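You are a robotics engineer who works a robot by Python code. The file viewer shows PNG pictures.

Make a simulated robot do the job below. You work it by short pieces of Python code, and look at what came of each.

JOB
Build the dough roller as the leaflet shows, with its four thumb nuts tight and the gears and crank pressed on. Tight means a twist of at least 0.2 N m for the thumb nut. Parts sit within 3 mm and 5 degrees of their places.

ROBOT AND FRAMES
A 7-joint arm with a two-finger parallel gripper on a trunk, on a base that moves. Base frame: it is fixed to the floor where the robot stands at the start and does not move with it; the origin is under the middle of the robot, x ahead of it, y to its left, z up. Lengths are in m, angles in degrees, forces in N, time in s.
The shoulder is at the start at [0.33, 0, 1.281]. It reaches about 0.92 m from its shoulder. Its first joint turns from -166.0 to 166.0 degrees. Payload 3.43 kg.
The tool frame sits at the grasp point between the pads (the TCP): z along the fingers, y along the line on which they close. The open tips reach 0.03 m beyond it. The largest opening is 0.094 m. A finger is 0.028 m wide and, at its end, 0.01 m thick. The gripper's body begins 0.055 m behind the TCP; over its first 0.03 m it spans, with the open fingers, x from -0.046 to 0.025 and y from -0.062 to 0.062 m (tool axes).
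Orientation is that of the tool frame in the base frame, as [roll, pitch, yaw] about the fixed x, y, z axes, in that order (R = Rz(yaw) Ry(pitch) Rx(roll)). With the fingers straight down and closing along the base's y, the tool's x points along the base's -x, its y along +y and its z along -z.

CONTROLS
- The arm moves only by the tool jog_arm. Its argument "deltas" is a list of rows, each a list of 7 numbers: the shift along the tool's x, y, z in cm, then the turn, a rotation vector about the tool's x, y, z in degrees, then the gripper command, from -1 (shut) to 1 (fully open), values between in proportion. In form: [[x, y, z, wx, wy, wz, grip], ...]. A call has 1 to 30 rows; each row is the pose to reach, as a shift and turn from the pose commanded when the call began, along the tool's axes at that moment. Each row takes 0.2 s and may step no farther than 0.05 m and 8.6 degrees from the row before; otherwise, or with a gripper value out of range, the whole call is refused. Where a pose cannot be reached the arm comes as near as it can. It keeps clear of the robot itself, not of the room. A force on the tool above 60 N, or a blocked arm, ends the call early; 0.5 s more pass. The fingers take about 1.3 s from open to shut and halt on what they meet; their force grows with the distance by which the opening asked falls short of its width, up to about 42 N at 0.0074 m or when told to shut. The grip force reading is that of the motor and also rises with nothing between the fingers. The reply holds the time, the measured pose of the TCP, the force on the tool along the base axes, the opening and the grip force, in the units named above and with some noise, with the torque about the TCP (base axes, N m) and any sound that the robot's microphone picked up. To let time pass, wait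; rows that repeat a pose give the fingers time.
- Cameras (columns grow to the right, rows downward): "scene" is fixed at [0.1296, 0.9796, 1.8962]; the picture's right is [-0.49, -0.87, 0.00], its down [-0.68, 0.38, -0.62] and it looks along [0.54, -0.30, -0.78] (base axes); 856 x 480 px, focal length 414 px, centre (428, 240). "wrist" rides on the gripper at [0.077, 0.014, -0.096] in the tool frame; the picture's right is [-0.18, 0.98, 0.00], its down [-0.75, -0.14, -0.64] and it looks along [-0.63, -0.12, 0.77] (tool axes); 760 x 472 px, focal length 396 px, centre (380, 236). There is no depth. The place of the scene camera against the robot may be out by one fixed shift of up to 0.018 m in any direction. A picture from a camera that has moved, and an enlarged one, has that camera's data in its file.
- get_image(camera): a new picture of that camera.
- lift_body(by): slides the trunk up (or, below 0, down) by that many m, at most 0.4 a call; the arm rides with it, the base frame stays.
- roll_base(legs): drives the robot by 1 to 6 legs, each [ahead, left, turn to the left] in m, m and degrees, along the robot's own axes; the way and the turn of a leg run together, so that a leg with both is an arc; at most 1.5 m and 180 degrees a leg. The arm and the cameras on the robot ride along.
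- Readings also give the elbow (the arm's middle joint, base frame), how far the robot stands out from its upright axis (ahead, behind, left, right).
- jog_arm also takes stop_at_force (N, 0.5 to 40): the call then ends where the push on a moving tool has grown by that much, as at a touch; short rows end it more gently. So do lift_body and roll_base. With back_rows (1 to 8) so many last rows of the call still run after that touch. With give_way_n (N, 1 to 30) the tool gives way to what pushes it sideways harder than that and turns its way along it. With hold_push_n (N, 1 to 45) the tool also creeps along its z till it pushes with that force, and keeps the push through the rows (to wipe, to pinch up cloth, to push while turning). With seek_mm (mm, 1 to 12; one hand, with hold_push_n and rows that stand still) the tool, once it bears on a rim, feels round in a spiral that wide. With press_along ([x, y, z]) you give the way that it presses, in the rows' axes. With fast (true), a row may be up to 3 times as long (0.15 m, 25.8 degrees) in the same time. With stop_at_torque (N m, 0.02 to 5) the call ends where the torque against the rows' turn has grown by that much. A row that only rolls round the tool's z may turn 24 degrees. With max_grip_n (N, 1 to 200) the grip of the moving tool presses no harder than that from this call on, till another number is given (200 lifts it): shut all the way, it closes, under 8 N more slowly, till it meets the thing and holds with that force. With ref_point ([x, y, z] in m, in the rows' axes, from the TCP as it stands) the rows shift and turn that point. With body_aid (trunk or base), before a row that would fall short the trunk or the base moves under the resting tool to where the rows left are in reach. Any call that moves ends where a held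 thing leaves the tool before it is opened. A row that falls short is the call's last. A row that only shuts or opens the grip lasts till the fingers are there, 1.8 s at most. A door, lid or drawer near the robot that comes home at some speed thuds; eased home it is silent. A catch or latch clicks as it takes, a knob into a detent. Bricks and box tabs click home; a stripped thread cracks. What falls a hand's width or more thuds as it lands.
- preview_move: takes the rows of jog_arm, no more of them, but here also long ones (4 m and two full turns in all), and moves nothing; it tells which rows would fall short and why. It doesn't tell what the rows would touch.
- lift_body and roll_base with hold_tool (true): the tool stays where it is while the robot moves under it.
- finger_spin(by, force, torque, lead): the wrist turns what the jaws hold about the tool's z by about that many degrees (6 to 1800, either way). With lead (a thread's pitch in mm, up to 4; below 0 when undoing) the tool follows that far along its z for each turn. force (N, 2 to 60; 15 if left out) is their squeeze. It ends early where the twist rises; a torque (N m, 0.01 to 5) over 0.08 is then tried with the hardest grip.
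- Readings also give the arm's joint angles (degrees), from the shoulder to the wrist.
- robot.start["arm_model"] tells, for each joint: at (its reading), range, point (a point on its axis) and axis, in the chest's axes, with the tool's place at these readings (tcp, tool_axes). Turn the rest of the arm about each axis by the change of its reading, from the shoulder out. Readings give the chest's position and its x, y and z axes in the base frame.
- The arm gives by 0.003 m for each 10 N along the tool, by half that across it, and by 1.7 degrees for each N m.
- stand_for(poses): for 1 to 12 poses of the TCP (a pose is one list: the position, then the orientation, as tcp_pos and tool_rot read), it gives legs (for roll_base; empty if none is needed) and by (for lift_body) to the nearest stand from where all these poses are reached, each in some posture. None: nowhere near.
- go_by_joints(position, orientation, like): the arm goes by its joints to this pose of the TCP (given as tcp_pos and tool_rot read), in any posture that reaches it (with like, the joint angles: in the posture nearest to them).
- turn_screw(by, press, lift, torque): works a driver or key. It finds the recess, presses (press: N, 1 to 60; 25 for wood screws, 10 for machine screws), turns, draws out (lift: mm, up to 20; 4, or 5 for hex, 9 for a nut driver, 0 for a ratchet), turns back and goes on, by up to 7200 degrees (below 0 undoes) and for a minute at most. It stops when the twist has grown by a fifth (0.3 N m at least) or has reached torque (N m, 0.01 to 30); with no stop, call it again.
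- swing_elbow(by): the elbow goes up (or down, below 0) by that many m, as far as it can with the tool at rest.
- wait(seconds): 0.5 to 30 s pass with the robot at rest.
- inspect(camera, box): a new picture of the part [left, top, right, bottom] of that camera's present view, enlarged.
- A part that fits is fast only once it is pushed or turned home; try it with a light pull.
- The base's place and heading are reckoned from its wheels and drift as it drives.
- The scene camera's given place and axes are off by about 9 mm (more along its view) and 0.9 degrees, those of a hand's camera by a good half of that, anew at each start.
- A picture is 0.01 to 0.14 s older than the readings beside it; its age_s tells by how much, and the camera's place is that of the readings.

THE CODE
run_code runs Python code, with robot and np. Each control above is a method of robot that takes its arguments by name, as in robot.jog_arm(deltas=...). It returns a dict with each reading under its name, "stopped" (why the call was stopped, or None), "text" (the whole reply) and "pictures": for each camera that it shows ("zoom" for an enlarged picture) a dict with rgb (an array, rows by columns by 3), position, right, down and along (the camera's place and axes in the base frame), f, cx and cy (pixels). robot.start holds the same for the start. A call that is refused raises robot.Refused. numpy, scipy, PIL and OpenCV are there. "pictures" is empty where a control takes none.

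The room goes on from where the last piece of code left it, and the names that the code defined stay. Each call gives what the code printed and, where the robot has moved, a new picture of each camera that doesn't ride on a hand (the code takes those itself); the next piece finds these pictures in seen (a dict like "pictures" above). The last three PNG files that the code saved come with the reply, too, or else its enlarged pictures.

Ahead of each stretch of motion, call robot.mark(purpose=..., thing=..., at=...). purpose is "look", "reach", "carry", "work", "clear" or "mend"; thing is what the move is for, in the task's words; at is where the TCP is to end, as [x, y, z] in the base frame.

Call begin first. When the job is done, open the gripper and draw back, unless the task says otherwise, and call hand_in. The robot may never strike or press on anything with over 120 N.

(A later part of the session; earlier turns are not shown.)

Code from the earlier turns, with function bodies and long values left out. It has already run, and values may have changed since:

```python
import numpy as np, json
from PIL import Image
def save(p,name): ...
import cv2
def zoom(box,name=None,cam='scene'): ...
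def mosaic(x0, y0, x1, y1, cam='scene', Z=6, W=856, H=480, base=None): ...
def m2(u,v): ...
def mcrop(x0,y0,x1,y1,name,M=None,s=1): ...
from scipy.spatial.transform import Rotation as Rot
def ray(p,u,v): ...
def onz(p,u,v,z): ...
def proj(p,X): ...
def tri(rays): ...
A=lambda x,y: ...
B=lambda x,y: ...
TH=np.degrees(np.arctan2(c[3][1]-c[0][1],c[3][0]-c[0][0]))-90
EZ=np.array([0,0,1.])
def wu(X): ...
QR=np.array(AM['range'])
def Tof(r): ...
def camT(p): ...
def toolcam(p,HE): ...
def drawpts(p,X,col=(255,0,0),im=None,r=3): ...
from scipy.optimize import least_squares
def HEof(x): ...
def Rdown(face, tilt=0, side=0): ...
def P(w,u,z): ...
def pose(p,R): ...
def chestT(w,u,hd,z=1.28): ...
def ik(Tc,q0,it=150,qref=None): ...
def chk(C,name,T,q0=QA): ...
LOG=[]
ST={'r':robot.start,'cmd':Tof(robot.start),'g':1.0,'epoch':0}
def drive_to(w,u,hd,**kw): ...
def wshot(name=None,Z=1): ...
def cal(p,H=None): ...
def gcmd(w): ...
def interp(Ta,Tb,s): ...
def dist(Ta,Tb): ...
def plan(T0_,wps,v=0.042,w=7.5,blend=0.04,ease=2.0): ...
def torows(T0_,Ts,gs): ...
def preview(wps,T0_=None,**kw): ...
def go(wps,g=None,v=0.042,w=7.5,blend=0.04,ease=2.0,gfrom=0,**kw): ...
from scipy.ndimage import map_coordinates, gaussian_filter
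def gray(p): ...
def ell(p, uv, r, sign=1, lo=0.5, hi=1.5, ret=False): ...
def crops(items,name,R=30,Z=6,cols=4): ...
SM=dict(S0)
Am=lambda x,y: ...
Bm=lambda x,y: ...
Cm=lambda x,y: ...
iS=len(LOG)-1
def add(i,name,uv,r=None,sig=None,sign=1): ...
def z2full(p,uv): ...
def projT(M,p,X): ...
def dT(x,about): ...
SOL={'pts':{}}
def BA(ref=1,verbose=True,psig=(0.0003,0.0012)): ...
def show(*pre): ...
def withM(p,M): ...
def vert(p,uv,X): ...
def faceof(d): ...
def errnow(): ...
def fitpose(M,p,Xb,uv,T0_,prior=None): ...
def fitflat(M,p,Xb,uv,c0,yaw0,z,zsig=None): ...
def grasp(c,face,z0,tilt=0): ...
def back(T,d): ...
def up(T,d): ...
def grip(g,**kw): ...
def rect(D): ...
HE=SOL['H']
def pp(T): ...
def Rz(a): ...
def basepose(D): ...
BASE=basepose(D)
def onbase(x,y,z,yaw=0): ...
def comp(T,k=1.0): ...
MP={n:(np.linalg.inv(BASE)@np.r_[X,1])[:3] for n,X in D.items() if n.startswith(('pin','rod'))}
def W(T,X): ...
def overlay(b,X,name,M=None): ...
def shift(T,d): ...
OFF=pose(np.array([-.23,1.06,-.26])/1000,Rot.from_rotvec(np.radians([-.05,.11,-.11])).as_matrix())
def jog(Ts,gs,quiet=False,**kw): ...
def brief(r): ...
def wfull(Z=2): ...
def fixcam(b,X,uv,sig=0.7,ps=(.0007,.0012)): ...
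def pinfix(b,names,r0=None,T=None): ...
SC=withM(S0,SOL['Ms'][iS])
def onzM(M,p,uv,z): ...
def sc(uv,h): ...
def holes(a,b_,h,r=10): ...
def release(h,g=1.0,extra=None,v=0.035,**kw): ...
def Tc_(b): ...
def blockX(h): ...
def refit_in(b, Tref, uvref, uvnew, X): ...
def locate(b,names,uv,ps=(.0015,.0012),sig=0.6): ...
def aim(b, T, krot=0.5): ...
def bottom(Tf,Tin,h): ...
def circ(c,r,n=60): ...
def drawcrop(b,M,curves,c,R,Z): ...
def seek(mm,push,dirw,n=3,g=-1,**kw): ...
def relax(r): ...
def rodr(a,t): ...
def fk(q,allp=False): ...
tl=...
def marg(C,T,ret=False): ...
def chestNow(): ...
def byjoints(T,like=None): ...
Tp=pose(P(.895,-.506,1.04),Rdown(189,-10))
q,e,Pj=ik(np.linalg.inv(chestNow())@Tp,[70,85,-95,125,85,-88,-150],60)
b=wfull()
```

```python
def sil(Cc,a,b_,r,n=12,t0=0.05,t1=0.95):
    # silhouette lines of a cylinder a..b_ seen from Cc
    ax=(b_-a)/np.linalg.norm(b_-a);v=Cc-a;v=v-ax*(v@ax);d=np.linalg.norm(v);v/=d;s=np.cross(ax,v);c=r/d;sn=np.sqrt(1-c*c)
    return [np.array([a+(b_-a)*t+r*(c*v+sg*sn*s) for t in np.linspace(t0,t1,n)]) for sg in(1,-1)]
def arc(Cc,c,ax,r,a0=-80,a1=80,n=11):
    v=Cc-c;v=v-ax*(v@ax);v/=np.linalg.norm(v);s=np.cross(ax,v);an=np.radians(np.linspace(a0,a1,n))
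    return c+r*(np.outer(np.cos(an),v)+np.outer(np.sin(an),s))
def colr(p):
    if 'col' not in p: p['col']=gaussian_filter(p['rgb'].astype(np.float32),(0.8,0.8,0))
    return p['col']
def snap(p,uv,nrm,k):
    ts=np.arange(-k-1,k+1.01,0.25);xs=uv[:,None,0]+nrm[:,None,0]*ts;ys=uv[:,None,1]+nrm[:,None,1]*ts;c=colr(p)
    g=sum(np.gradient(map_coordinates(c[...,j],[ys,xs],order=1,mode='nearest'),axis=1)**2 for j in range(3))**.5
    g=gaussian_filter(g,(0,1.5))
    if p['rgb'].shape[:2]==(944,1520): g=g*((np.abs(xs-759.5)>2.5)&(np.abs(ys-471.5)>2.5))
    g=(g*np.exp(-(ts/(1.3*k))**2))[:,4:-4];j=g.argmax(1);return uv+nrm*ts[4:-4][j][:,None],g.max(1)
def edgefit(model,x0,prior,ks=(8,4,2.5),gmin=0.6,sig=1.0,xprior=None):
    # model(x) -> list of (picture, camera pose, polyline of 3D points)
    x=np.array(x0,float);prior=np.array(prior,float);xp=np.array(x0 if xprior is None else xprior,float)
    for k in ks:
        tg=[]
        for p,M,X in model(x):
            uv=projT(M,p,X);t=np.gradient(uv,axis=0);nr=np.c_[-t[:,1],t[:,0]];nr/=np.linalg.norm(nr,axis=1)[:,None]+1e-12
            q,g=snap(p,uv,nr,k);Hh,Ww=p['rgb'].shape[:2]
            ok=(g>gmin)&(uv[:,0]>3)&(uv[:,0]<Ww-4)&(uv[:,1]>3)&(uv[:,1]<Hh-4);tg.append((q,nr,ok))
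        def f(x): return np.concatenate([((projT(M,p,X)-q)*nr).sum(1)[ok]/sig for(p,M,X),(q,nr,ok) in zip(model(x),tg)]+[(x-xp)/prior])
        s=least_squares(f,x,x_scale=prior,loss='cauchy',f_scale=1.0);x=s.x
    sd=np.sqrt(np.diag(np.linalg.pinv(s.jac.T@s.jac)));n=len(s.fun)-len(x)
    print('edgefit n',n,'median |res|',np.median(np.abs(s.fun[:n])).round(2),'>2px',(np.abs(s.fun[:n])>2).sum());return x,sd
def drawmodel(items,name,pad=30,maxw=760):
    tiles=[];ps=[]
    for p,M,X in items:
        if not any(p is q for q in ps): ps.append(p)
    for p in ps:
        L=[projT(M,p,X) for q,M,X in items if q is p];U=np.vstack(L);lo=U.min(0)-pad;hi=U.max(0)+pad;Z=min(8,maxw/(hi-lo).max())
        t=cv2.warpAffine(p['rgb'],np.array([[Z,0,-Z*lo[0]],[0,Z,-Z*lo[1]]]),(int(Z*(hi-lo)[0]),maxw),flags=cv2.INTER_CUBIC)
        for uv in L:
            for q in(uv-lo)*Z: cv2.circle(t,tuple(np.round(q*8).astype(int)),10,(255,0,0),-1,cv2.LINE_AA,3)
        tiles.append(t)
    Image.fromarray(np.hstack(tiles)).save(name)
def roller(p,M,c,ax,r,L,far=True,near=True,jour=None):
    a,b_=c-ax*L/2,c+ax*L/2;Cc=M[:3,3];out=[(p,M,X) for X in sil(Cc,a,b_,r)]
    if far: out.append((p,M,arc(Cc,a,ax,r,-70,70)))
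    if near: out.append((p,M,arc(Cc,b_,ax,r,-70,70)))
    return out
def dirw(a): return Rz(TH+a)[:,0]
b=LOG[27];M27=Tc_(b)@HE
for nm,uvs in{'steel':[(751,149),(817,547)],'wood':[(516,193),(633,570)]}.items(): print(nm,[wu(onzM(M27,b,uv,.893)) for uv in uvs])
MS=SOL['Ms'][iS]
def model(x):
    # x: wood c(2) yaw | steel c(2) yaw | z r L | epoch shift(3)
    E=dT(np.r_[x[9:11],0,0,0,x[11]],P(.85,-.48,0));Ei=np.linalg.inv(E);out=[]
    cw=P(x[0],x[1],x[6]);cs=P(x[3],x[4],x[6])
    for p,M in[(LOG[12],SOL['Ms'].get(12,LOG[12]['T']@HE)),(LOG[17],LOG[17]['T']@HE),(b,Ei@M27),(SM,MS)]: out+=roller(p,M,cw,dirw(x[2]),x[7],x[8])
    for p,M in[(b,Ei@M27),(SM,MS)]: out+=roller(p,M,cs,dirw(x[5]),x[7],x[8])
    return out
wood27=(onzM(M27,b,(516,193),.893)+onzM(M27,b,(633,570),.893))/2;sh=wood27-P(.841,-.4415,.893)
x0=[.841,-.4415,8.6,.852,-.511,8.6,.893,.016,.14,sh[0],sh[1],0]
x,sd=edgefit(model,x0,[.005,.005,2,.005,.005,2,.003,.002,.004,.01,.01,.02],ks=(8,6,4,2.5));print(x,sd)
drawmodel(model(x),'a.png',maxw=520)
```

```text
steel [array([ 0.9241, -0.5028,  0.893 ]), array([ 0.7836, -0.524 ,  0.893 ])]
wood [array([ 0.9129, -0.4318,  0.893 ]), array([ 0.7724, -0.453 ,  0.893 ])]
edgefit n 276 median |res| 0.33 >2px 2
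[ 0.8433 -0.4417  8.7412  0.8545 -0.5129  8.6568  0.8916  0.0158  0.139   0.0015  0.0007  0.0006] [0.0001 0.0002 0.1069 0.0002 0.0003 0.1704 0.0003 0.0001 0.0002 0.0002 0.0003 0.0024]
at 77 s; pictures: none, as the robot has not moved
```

View /workdir/runs/start0/a.png

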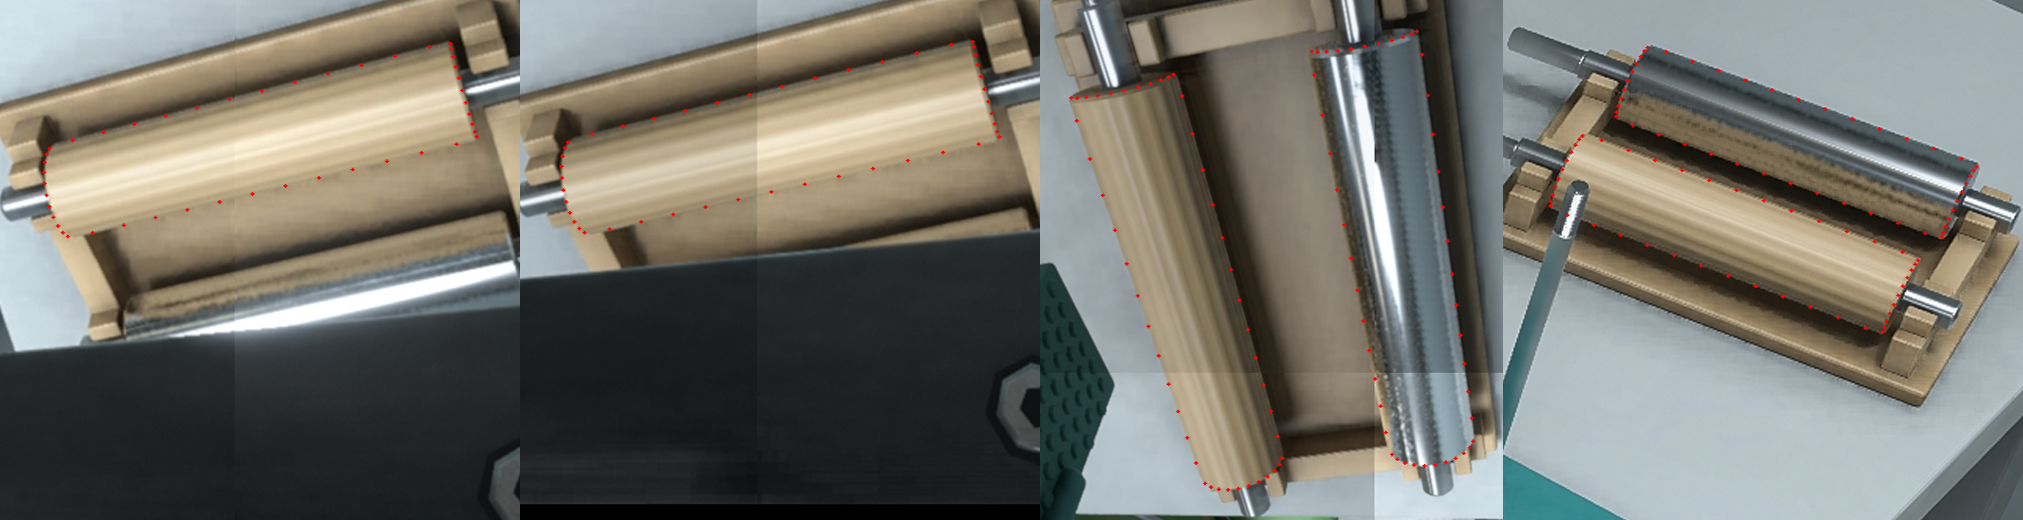

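```python
E2=dT(np.r_[x[9:11],0,0,0,x[11]],P(.85,-.48,0));RX=x.copy()
cs=W(E2,P(x[3],x[4],x[6]));cw=W(E2,P(x[0],x[1],x[6]));ys=x[5]+np.degrees(x[11]);yw_=x[2]+np.degrees(x[11])
Tg=grasp(cs+dirw(ys)*0.002,180+ys,0.020,-6)
robot.mark(purpose='reach',thing='steel roller',at=Tg[:3,3].tolist())
go([up(Tg,0.06),Tg],g=gcmd(0.056),v=0.025,blend=0.03)
b=wfull()
mod=roller(b,Tc_(b)@HE,cs,dirw(ys),.016,.1395)
overlay(b,np.vstack([m[2] for m in mod]),'a.png',Tc_(b)@HE)
```

```text
t=78.7 wu=[ 0.8559 -0.511   0.9114] rot=[-179.7, -6.0, 26.4] F=[0.1, 0.6, 0.1] M=[0.0, 0.04, 0.02] w=0.0558 gf=0.0
  q=[57.8, 76.6, -115.8, 125.4, 60.4, -72.5, -146.4] elbow=[ 0.53 -0.65  1.2 ] chestz=1.2988 
  off target mm [-0.2  0.5  0.2] deg [0.26 0.01 0.21]
pic 28 pic-cmd mm [-0.1 -0.5 -0.3]
at 79 s; pictures: scene, a.png
```

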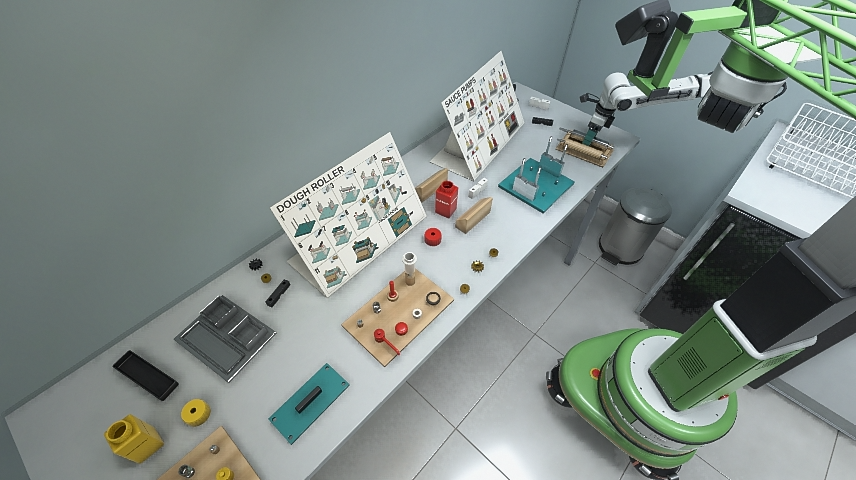

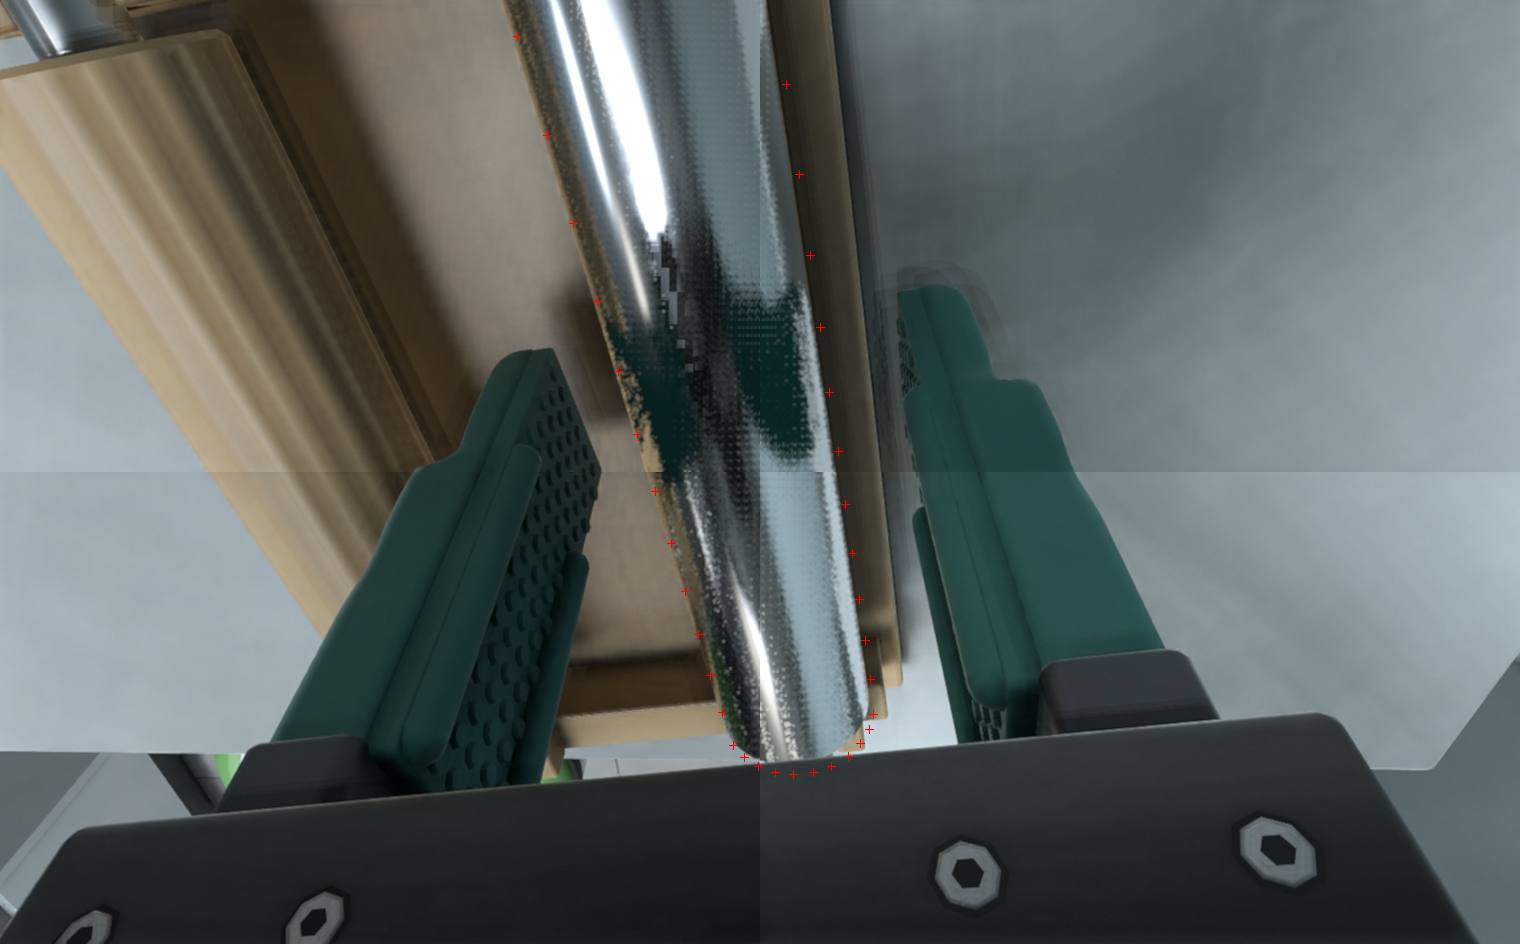

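```python
M28=Tc_(b)@HE;b27=LOG[27];b28=b
def model(x):
    E=dT(np.r_[x[9:11],0,0,0,x[11]],P(.85,-.48,0));Ei=np.linalg.inv(E);out=[]
    cw=P(x[0],x[1],x[6]);cs=P(x[3],x[4],x[6]);Ma=Ei@dT(np.r_[x[12:15],0,0,0],np.zeros(3))@M27;Mb=Ei@M28
    for p,M in[(LOG[12],LOG[12]['T']@HE),(b27,Ma),(SM,MS)]: out+=roller(p,shift(M,EZ*x[15]) if p is not b27 else M,cw,dirw(x[2]),x[7],x[8])
    for p,M in[(b27,Ma)]: out+=roller(p,M,cs,dirw(x[5]),x[7],x[8])
    a=dirw(x[5]);out+=[(b28,Mb,X) for X in sil(Mb[:3,3],cs-a*x[8]/2,cs+a*.05,x[7],14)]+[(b28,Mb,arc(Mb[:3,3],cs-a*x[8]/2,a,x[7],s0,s1,4)) for s0,s1 in((-75,-40),(40,75))]
    a=dirw(x[2]);out+=[(b28,Mb,X) for X in sil(Mb[:3,3],cw+a*0,cw+a*x[8]/2,x[7],10)]+[(b28,Mb,arc(Mb[:3,3],cw+a*x[8]/2,a,x[7],-60,60))]
    return out
x0=np.r_[RX,0,0,0,0];x0[6]-=.002;x0[15]=-.002
x,sd=edgefit(model,x0,[.005,.005,2,.005,.005,2,.003,.002,.004,.01,.01,.02,.0007,.0007,.0007,.002],ks=(8,6,4,2.5));print(x,sd)
drawmodel([m for m in model(x) if m[0] is b27 or m[0] is b28],'a.png',maxw=760)
```

```text
edgefit n 246 median |res| 0.44 >2px 12
[ 0.8433 -0.4418  8.8621  0.8546 -0.5131  8.7916  0.8897  0.0158  0.1392  0.0008  0.0016 -0.0012 -0.0003  0.0007 -0.0012 -0.0015] [0.0001 0.0003 0.1684 0.0003 0.0004 0.2    0.0003 0.     0.0003 0.0003 0.0004 0.0034 0.0001 0.0001 0.0003 0.0003]
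at 79 s; pictures: a.png
```

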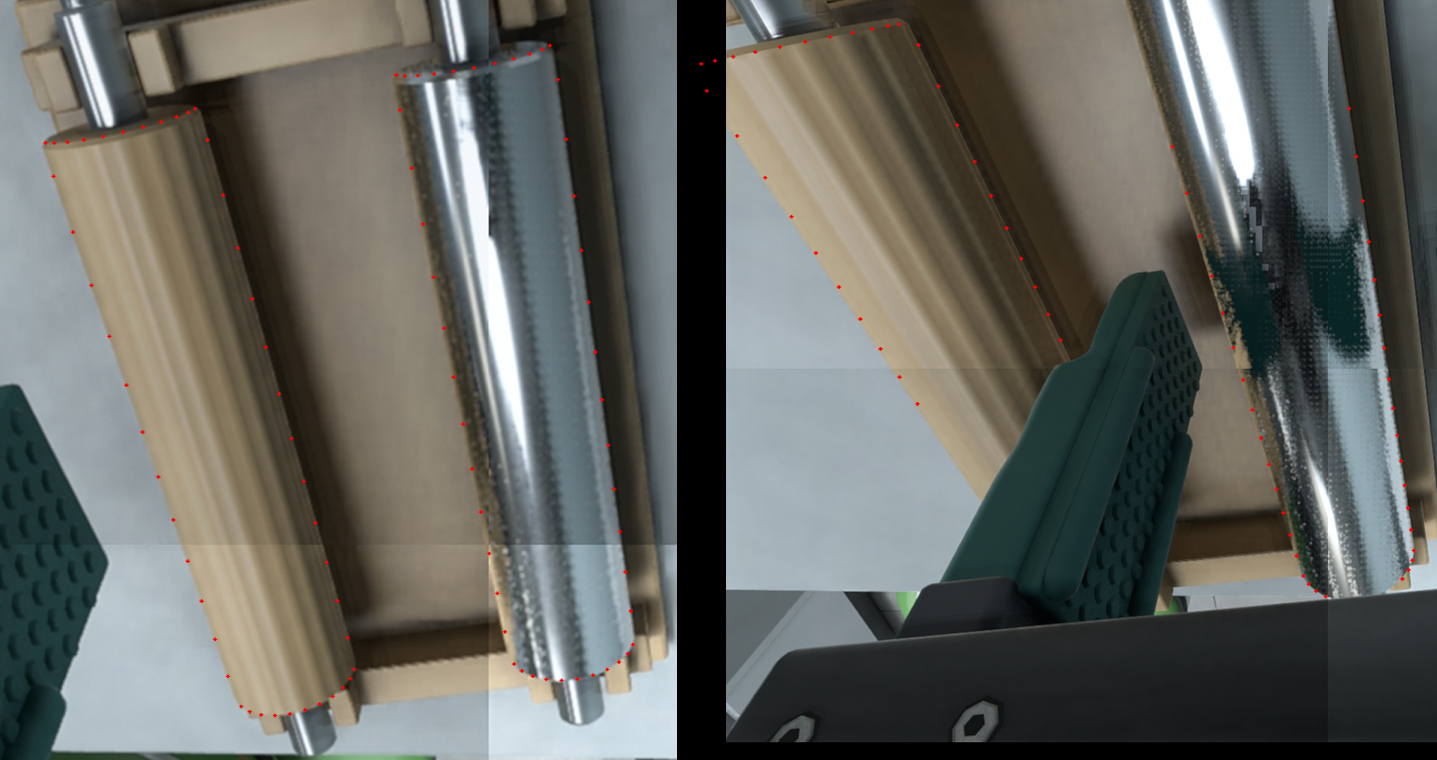

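```python
E2=dT(np.r_[x[9:11],0,0,0,x[11]],P(.85,-.48,0));RX=x.copy();RL=x[8]
cs=W(E2,P(x[3],x[4],x[6]));cw=W(E2,P(x[0],x[1],x[6]));ys=x[5]+np.degrees(x[11]);yw_=x[2]+np.degrees(x[11])
T0c=up(ST['cmd'],-0.002)
jog([T0c,T0c],[ST['g'],-1])
b=wfull()
TinR=np.linalg.inv(Tc_(b))@pose(cs,Rz(TH+ys));print(pp(TinR))
BASE1=BASE.copy();BASE=E2@BASE1
Tt=onbase(0,0,.062,-90)@np.linalg.inv(TinR);print(wu(Tt[:3,3]))
robot.mark(purpose='carry',thing='steel roller',at=Tt[:3,3].tolist())
go([up(T0c,0.08),pose(P(.872,-.44,1.07),Rdown(150,-6)),pose(P(.876,-.33,1.085),Rdown(112,-6))],v=0.035,blend=0.05)
b=wfull();overlay(b,W(BASE,list(MP.values())),'a.png')
```

```text
t=80.0 wu=[ 0.8552 -0.5111  0.9083] rot=[-179.9, -5.7, 26.5] F=[2.0, 0.9, 0.4] M=[0.01, -0.03, 0.0] w=0.0312 gf=41.7
  q=[57.5, 76.6, -116.0, 125.2, 60.2, -72.7, -146.2] elbow=[ 0.53 -0.65  1.2 ] chestz=1.2988 
  off target mm [-0.9  0.4 -0.9] deg [-0.05  0.19  0.29]
pic 29 pic-cmd mm [-0.9  0.9  1.4]
(array([-2.11, -0.84, 19.64]), array([179.95,  -5.89,   0.15]))
[ 0.8758 -0.1788  0.9605]
t=83.2 wu=[ 0.8762 -0.3288  1.0845] rot=[180.0, -6.0, -50.2] F=[1.3, 0.1, -4.7] M=[0.01, 0.0, -0.02] w=0.0312 gf=41.8
  q=[30.6, 85.4, -89.9, 140.3, 83.9, -98.6, -34.8] elbow=[ 0.7  -0.61  1.26] chestz=1.2954 
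  off target mm [-0.9  1.  -0.3] deg [-0.12 -0.02  0.27]
pic 30 pic-cmd mm [0.3 0.7 0.8]
at 83 s; pictures: scene, a.png
```

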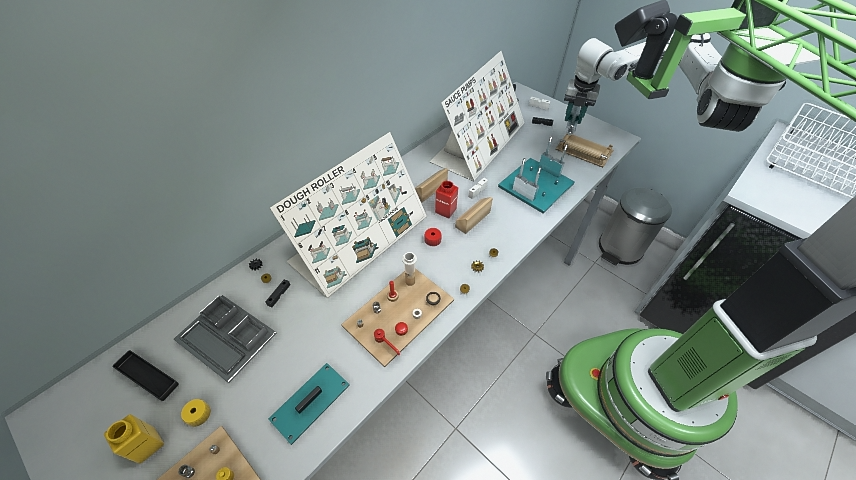

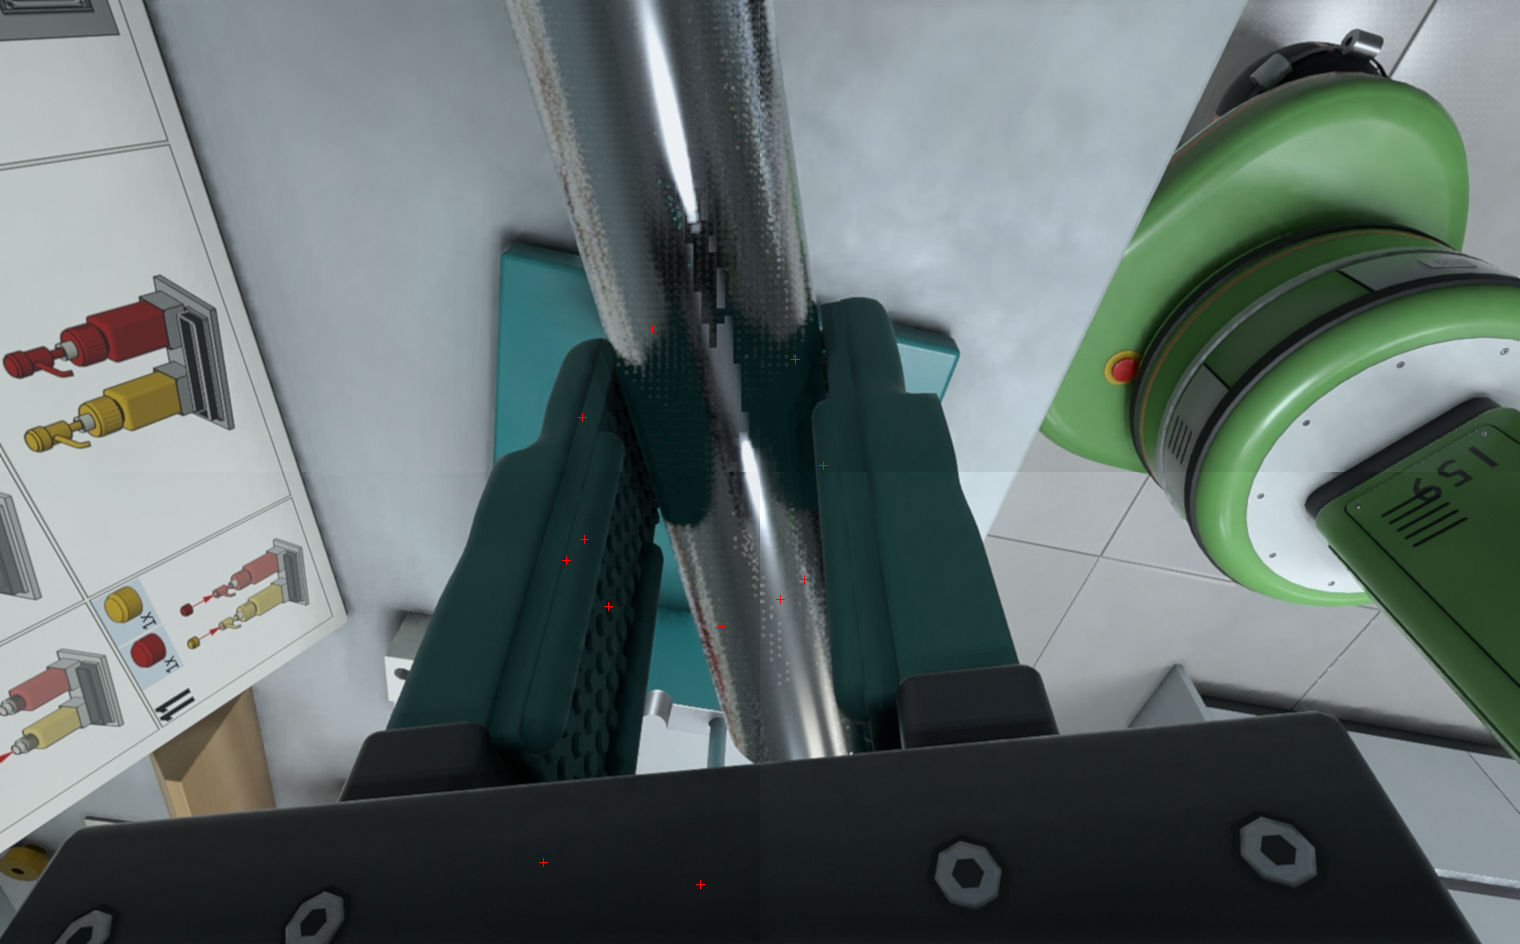

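```python
TinR[1,3]=0.0
Tt=onbase(0,0,.062,-90)@np.linalg.inv(TinR)
go([up(Tt,0.118),up(Tt,0.024)],v=0.03,blend=0.025)
b=wfull();overlay(b,W(BASE,list(MP.values())),'a.png')
zoom([500,115,600,215],'b.png')
```

```text
t=85.6 wu=[ 0.8768 -0.1792  0.9846] rot=[179.8, -5.7, -72.6] F=[0.3, 0.3, -4.8] M=[-0.03, 0.0, 0.02] w=0.0312 gf=41.8
  q=[5.9, 80.6, -104.0, 130.8, 74.5, -91.4, 4.9] elbow=[ 0.8  -0.49  1.23] chestz=1.2937 
  off target mm [-0.9 -0.2  0.3] deg [-0.01  0.31  0.2 ]
pic 31 pic-cmd mm [0.9 1.8 1. ]
at 86 s; pictures: scene, a.png, b.png
```

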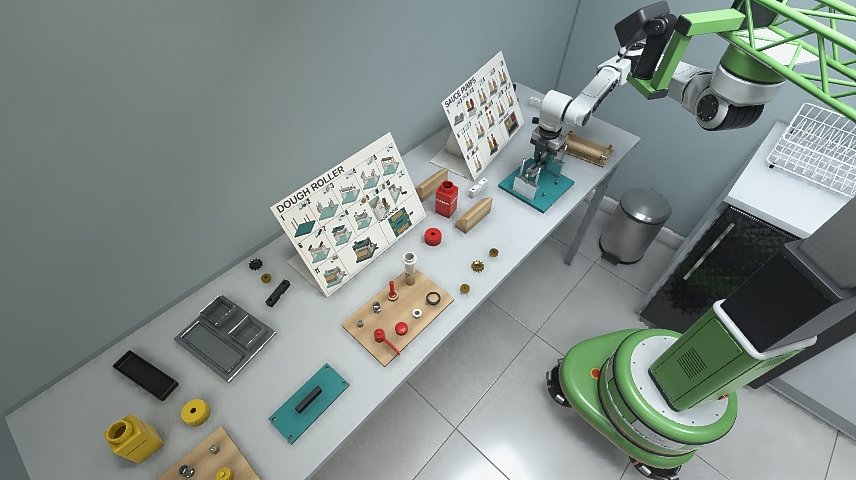

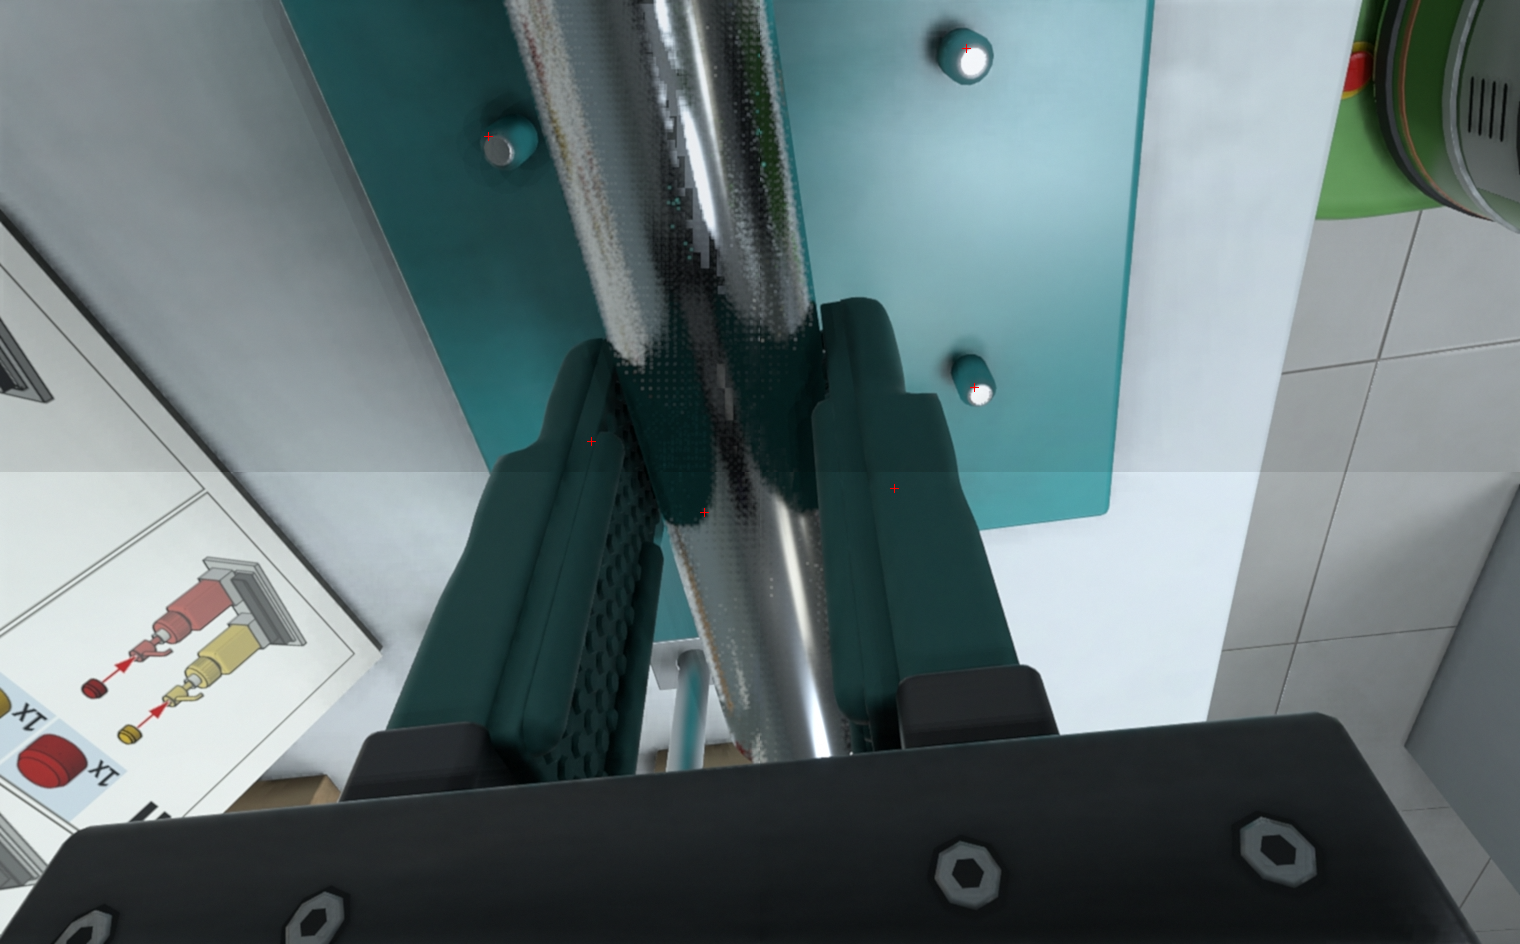

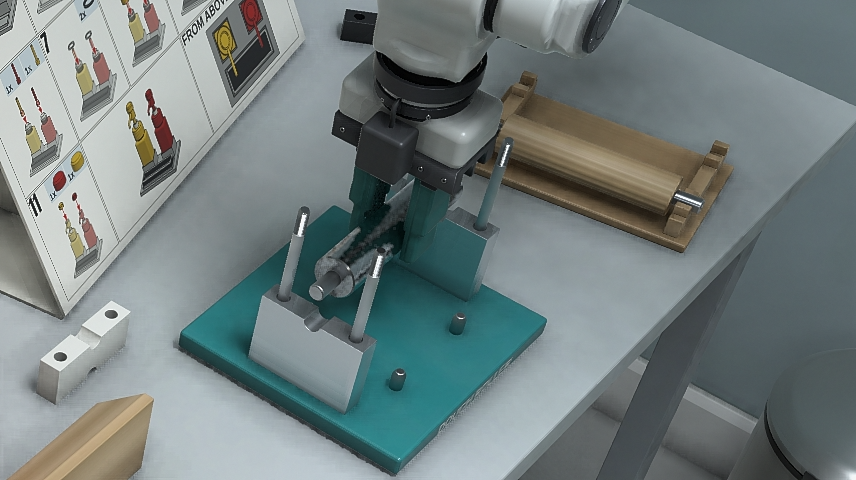

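```python
def locbase(b,names,uv,sig=0.6,yawsig=0.01,zsig=0.002):
    global BASE
    X=np.array([MP[n] if isinstance(n,str) else n for n in names]);T=Tc_(b);uv=np.array(uv,float)
    def Bf(x): return dT(np.r_[x[:3],0,0,x[3]],BASE[:3,3])@BASE
    def Tf(x): return dT(np.r_[0,0,0,x[4:6],0],T[:3,3])@T
    def f(x): return np.r_[((projT(Tf(x)@HE,b,W(Bf(x),X))-uv)/np.reshape(sig,(-1,1))).ravel(),x[:2]/.01,x[2]/zsig,x[3]/yawsig,x[4:6]/.0012]
    s=least_squares(f,np.zeros(6),x_scale=.001);x=s.x;BASE=Bf(x);b['Tf']=Tf(x)
    print('res',s.fun.round(1),'base moved mm',(wu(x[:3])*1000).round(2),'yaw',np.degrees(x[3]).round(2),'->',wu(BASE[:3,3]),faceof(BASE[:3,0]).round(2));return b['Tf']
uv=[ell(b,(499,150),15,-1,lo=.7,hi=1.3),ell(b,(973,62),15,-1),ell(b,(980,394),12,-1)]
Tf=locbase(b,['pinBR','pinFR','pinFL'],uv)
def model(x):
    T=TinR@dT(x,np.zeros(3));c=T[:3,3];a=T[:3,0];Cc=HE[:3,3]
    s1=sil(Cc,c+a*.015,c+a*.06,.0158,10);s2=sil(Cc,c-a*.066,c-a*.02,.0158,8)
    s2=[X for X in s2 if projT(HE,b,X)[:,0].mean()<760]
    return [(b,HE,X) for X in s1+s2]
x,sd=edgefit(model,np.zeros(6),[.0001,.001,.002,.0001,.02,.005]);print(x,sd)
TinR2=TinR@dT(x,np.zeros(3));print(pp(TinR2))
t=[drawcrop(LOG[i],HE,[(W(T_,circ([0,0,0],.0158)[:,[2,0,1]]+[-RL/2,0,0]),(255,0,0))],(790,725),85,3) for i,T_ in((28,shift(TinR,[0,-.0008,.002])),(29,TinR),(31,TinR2))]
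Image.fromarray(np.hstack(t)).save('a.png');crops([(b,q) for q in uv],'b.png',R=25,Z=6,cols=3)
print('roller in base',pp(np.linalg.inv(BASE)@Tf@TinR2))
```

```text
res [ 0.8 -0.  -0.6 -1.2 -0.3  1.6 -0.3  0.  -0.6  0.4  0.3  0.4] base moved mm [-2.41  1.17 -1.23] yaw 0.23 -> [ 0.8743 -0.1775  0.8775] -0.26
edgefit n 28 median |res| 0.21 >2px 0
[ 0.     -0.0001  0.0008 -0.      0.0005 -0.001 ] [0.0001 0.0001 0.0004 0.0001 0.0093 0.0027]
(array([-2.03,  0.1 , 18.88]), array([179.94,  -5.92,   0.2 ]))
roller in base (array([ 2.19, -1.13, 88.  ]), array([ -0.38,   0.11, -90.06]))
at 86 s; pictures: a.png, b.png
```

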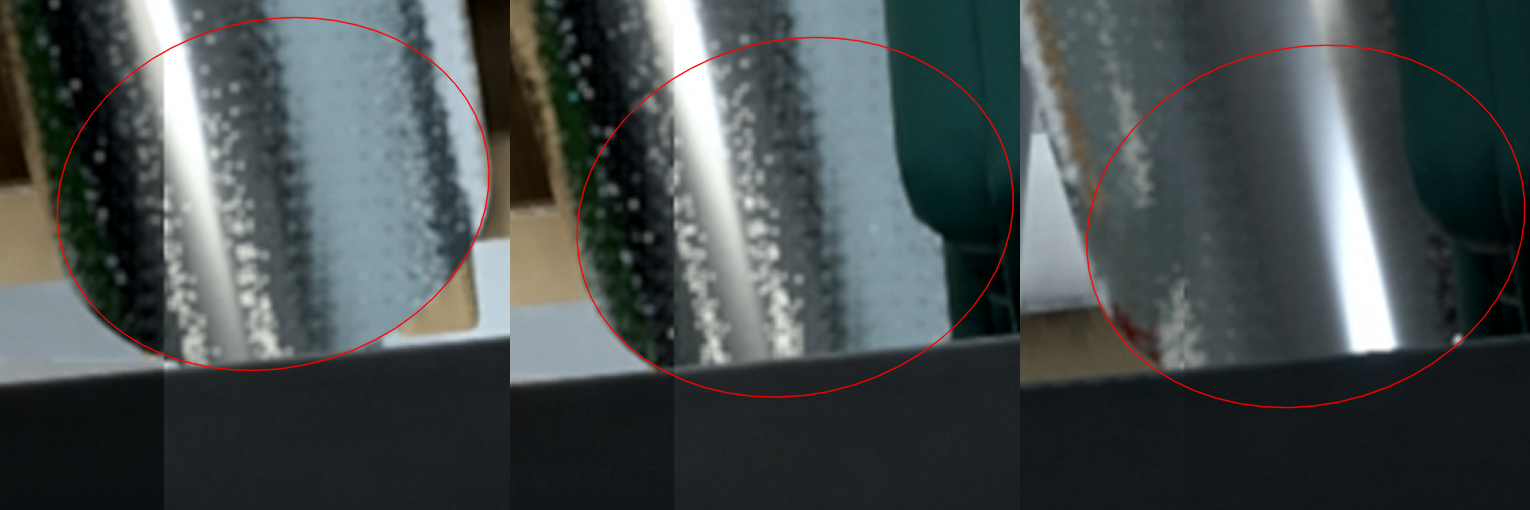

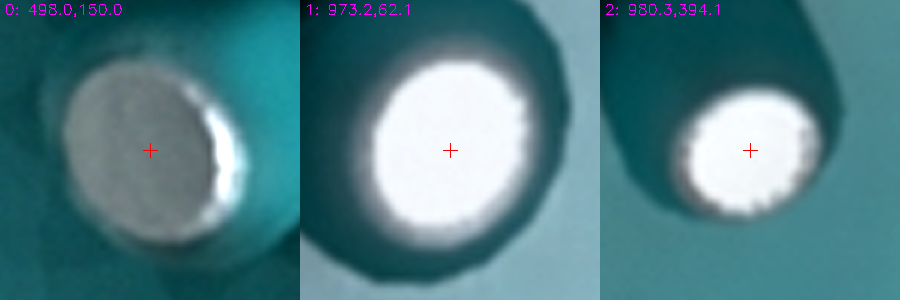

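```python
TinR=TinR2
def partin(b,Tin): return np.linalg.inv(BASE)@b['Tf']@Tin
e=partin(b,TinR)[:3,3];Bx,By=BASE[:3,0],BASE[:3,1]
T2=shift(ST['cmd'],-e[0]*Bx-e[1]*By)
r=go([up(T2,-0.003),up(T2,-(e[2]-0.0598))],v=0.004,ease=1,blend=0.002,stop_at_force=10)
b=wfull()
uv=[ell(b,q,r_,-1,lo=.7,hi=1.3) for q,r_ in zip(projT(Tc_(b)@HE,b,W(BASE,[MP[n] for n in['pinBR','pinFR','pinFL']])),(17,17,13))]
Tf=locbase(b,['pinBR','pinFR','pinFL'],uv,sig=1);print(pp(partin(b,TinR)))
zoom([505,130,585,210],'b.png')
```

```text
t=87.7 wu=[ 0.8741 -0.1769  0.9565] rot=[179.8, -5.8, -72.6] F=[0.1, -0.2, -2.7] M=[0.03, 0.0, -0.01] w=0.0312 gf=42.2
  q=[5.7, 78.2, -107.5, 129.4, 70.4, -90.2, 4.8] elbow=[ 0.8  -0.49  1.21] chestz=1.2937 
  off target mm [-1.5  0.9  0.4] deg [-0.11  0.28  0.2 ]
pic 32 pic-cmd mm [0.9 1.5 1.1]
res [ 0.5  0.  -0.3 -0.8 -0.2  1.  -0.  -0.  -0.5  0.1  0.1  0.2] base moved mm [-0.34 -0.31 -1.01] yaw 0.07 -> [ 0.8739 -0.1778  0.8765] -0.18
(array([ 0.37,  0.26, 60.81]), array([ -0.27,  -0.05, -90.12]))
at 88 s; pictures: scene, b.png
```

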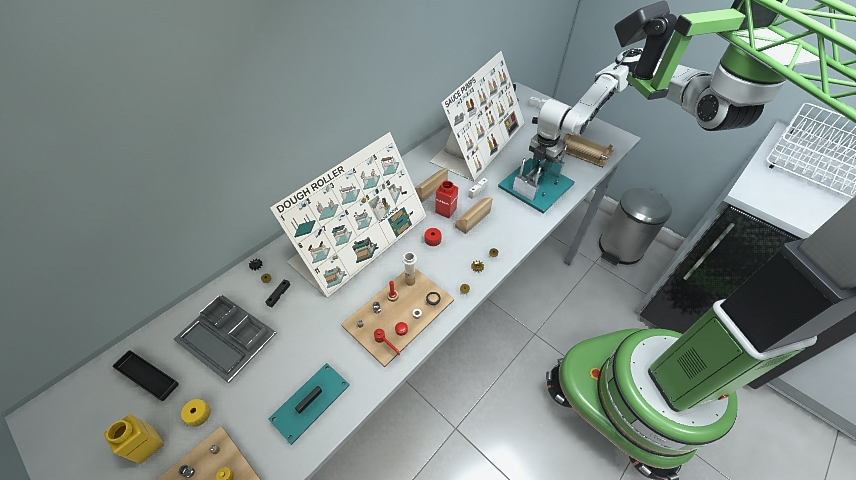

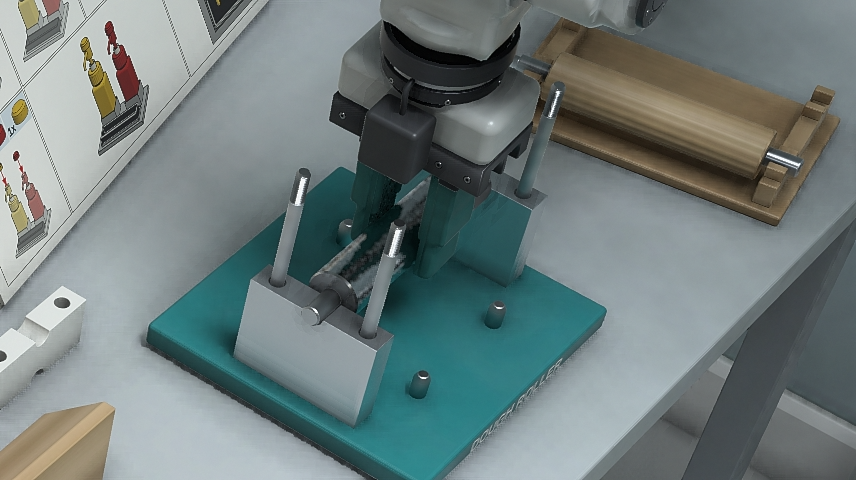

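```python
robot.mark(purpose='clear',thing='steel roller',at=up(ST['cmd'],0.115)[:3,3].tolist())
release(0.115,g=gcmd(0.065))
b=wfull();overlay(b,W(BASE,list(MP.values())),'b.png',Tc_(b)@HE)
E2=BASE@np.linalg.inv(BASE1);E2[2,3]=0
w1,w2=W(E2,SOL['pts']['wA1']),W(E2,SOL['pts']['wA2']);cW=(w1+w2)/2;fW=faceof(w2-w1)-90
Tg=grasp(cW,fW,0.018,-15)
robot.mark(purpose='reach',thing='white bearing block',at=Tg[:3,3].tolist())
go([pose(P(.99,-.03,1.06),Rdown(15,-12)),up(Tg,0.05)],g=1.0,blend=0.05)
b=wfull();overlay(b,[w1,w2],'a.png',Tc_(b)@HE)
```

```text
t=91.4 wu=[ 0.876  -0.1768  1.0707] rot=[179.8, -5.7, -72.6] F=[0.2, -0.2, 0.3] M=[-0.02, 0.0, -0.01] w=0.0651 gf=0.0
  q=[5.8, 87.4, -91.2, 133.9, 88.3, -96.7, 6.4] elbow=[ 0.81 -0.49  1.27] chestz=1.2913 
  off target mm [ 0.5  1.1 -0.4] deg [-0.01  0.31  0.2 ]
pic 33 pic-cmd mm [2.  0.  0.2]
t=94.9 wu=[ 1.0122 -0.0107  0.9607] rot=[180.0, -15.5, -161.7] F=[-0.5, -0.2, -0.2] M=[-0.01, -0.04, -0.01] w=0.094 gf=0.2
  q=[-28.9, 77.3, -91.5, 71.5, 92.7, -90.3, 67.9] elbow=[ 0.86 -0.28  1.21] chestz=1.2964 
  off target mm [ 1.   3.  -0.1] deg [-0.12  0.6  -0.1 ]
pic 34 pic-cmd mm [1.6 1.4 0.2]
at 95 s; pictures: scene, b.png, a.png
```

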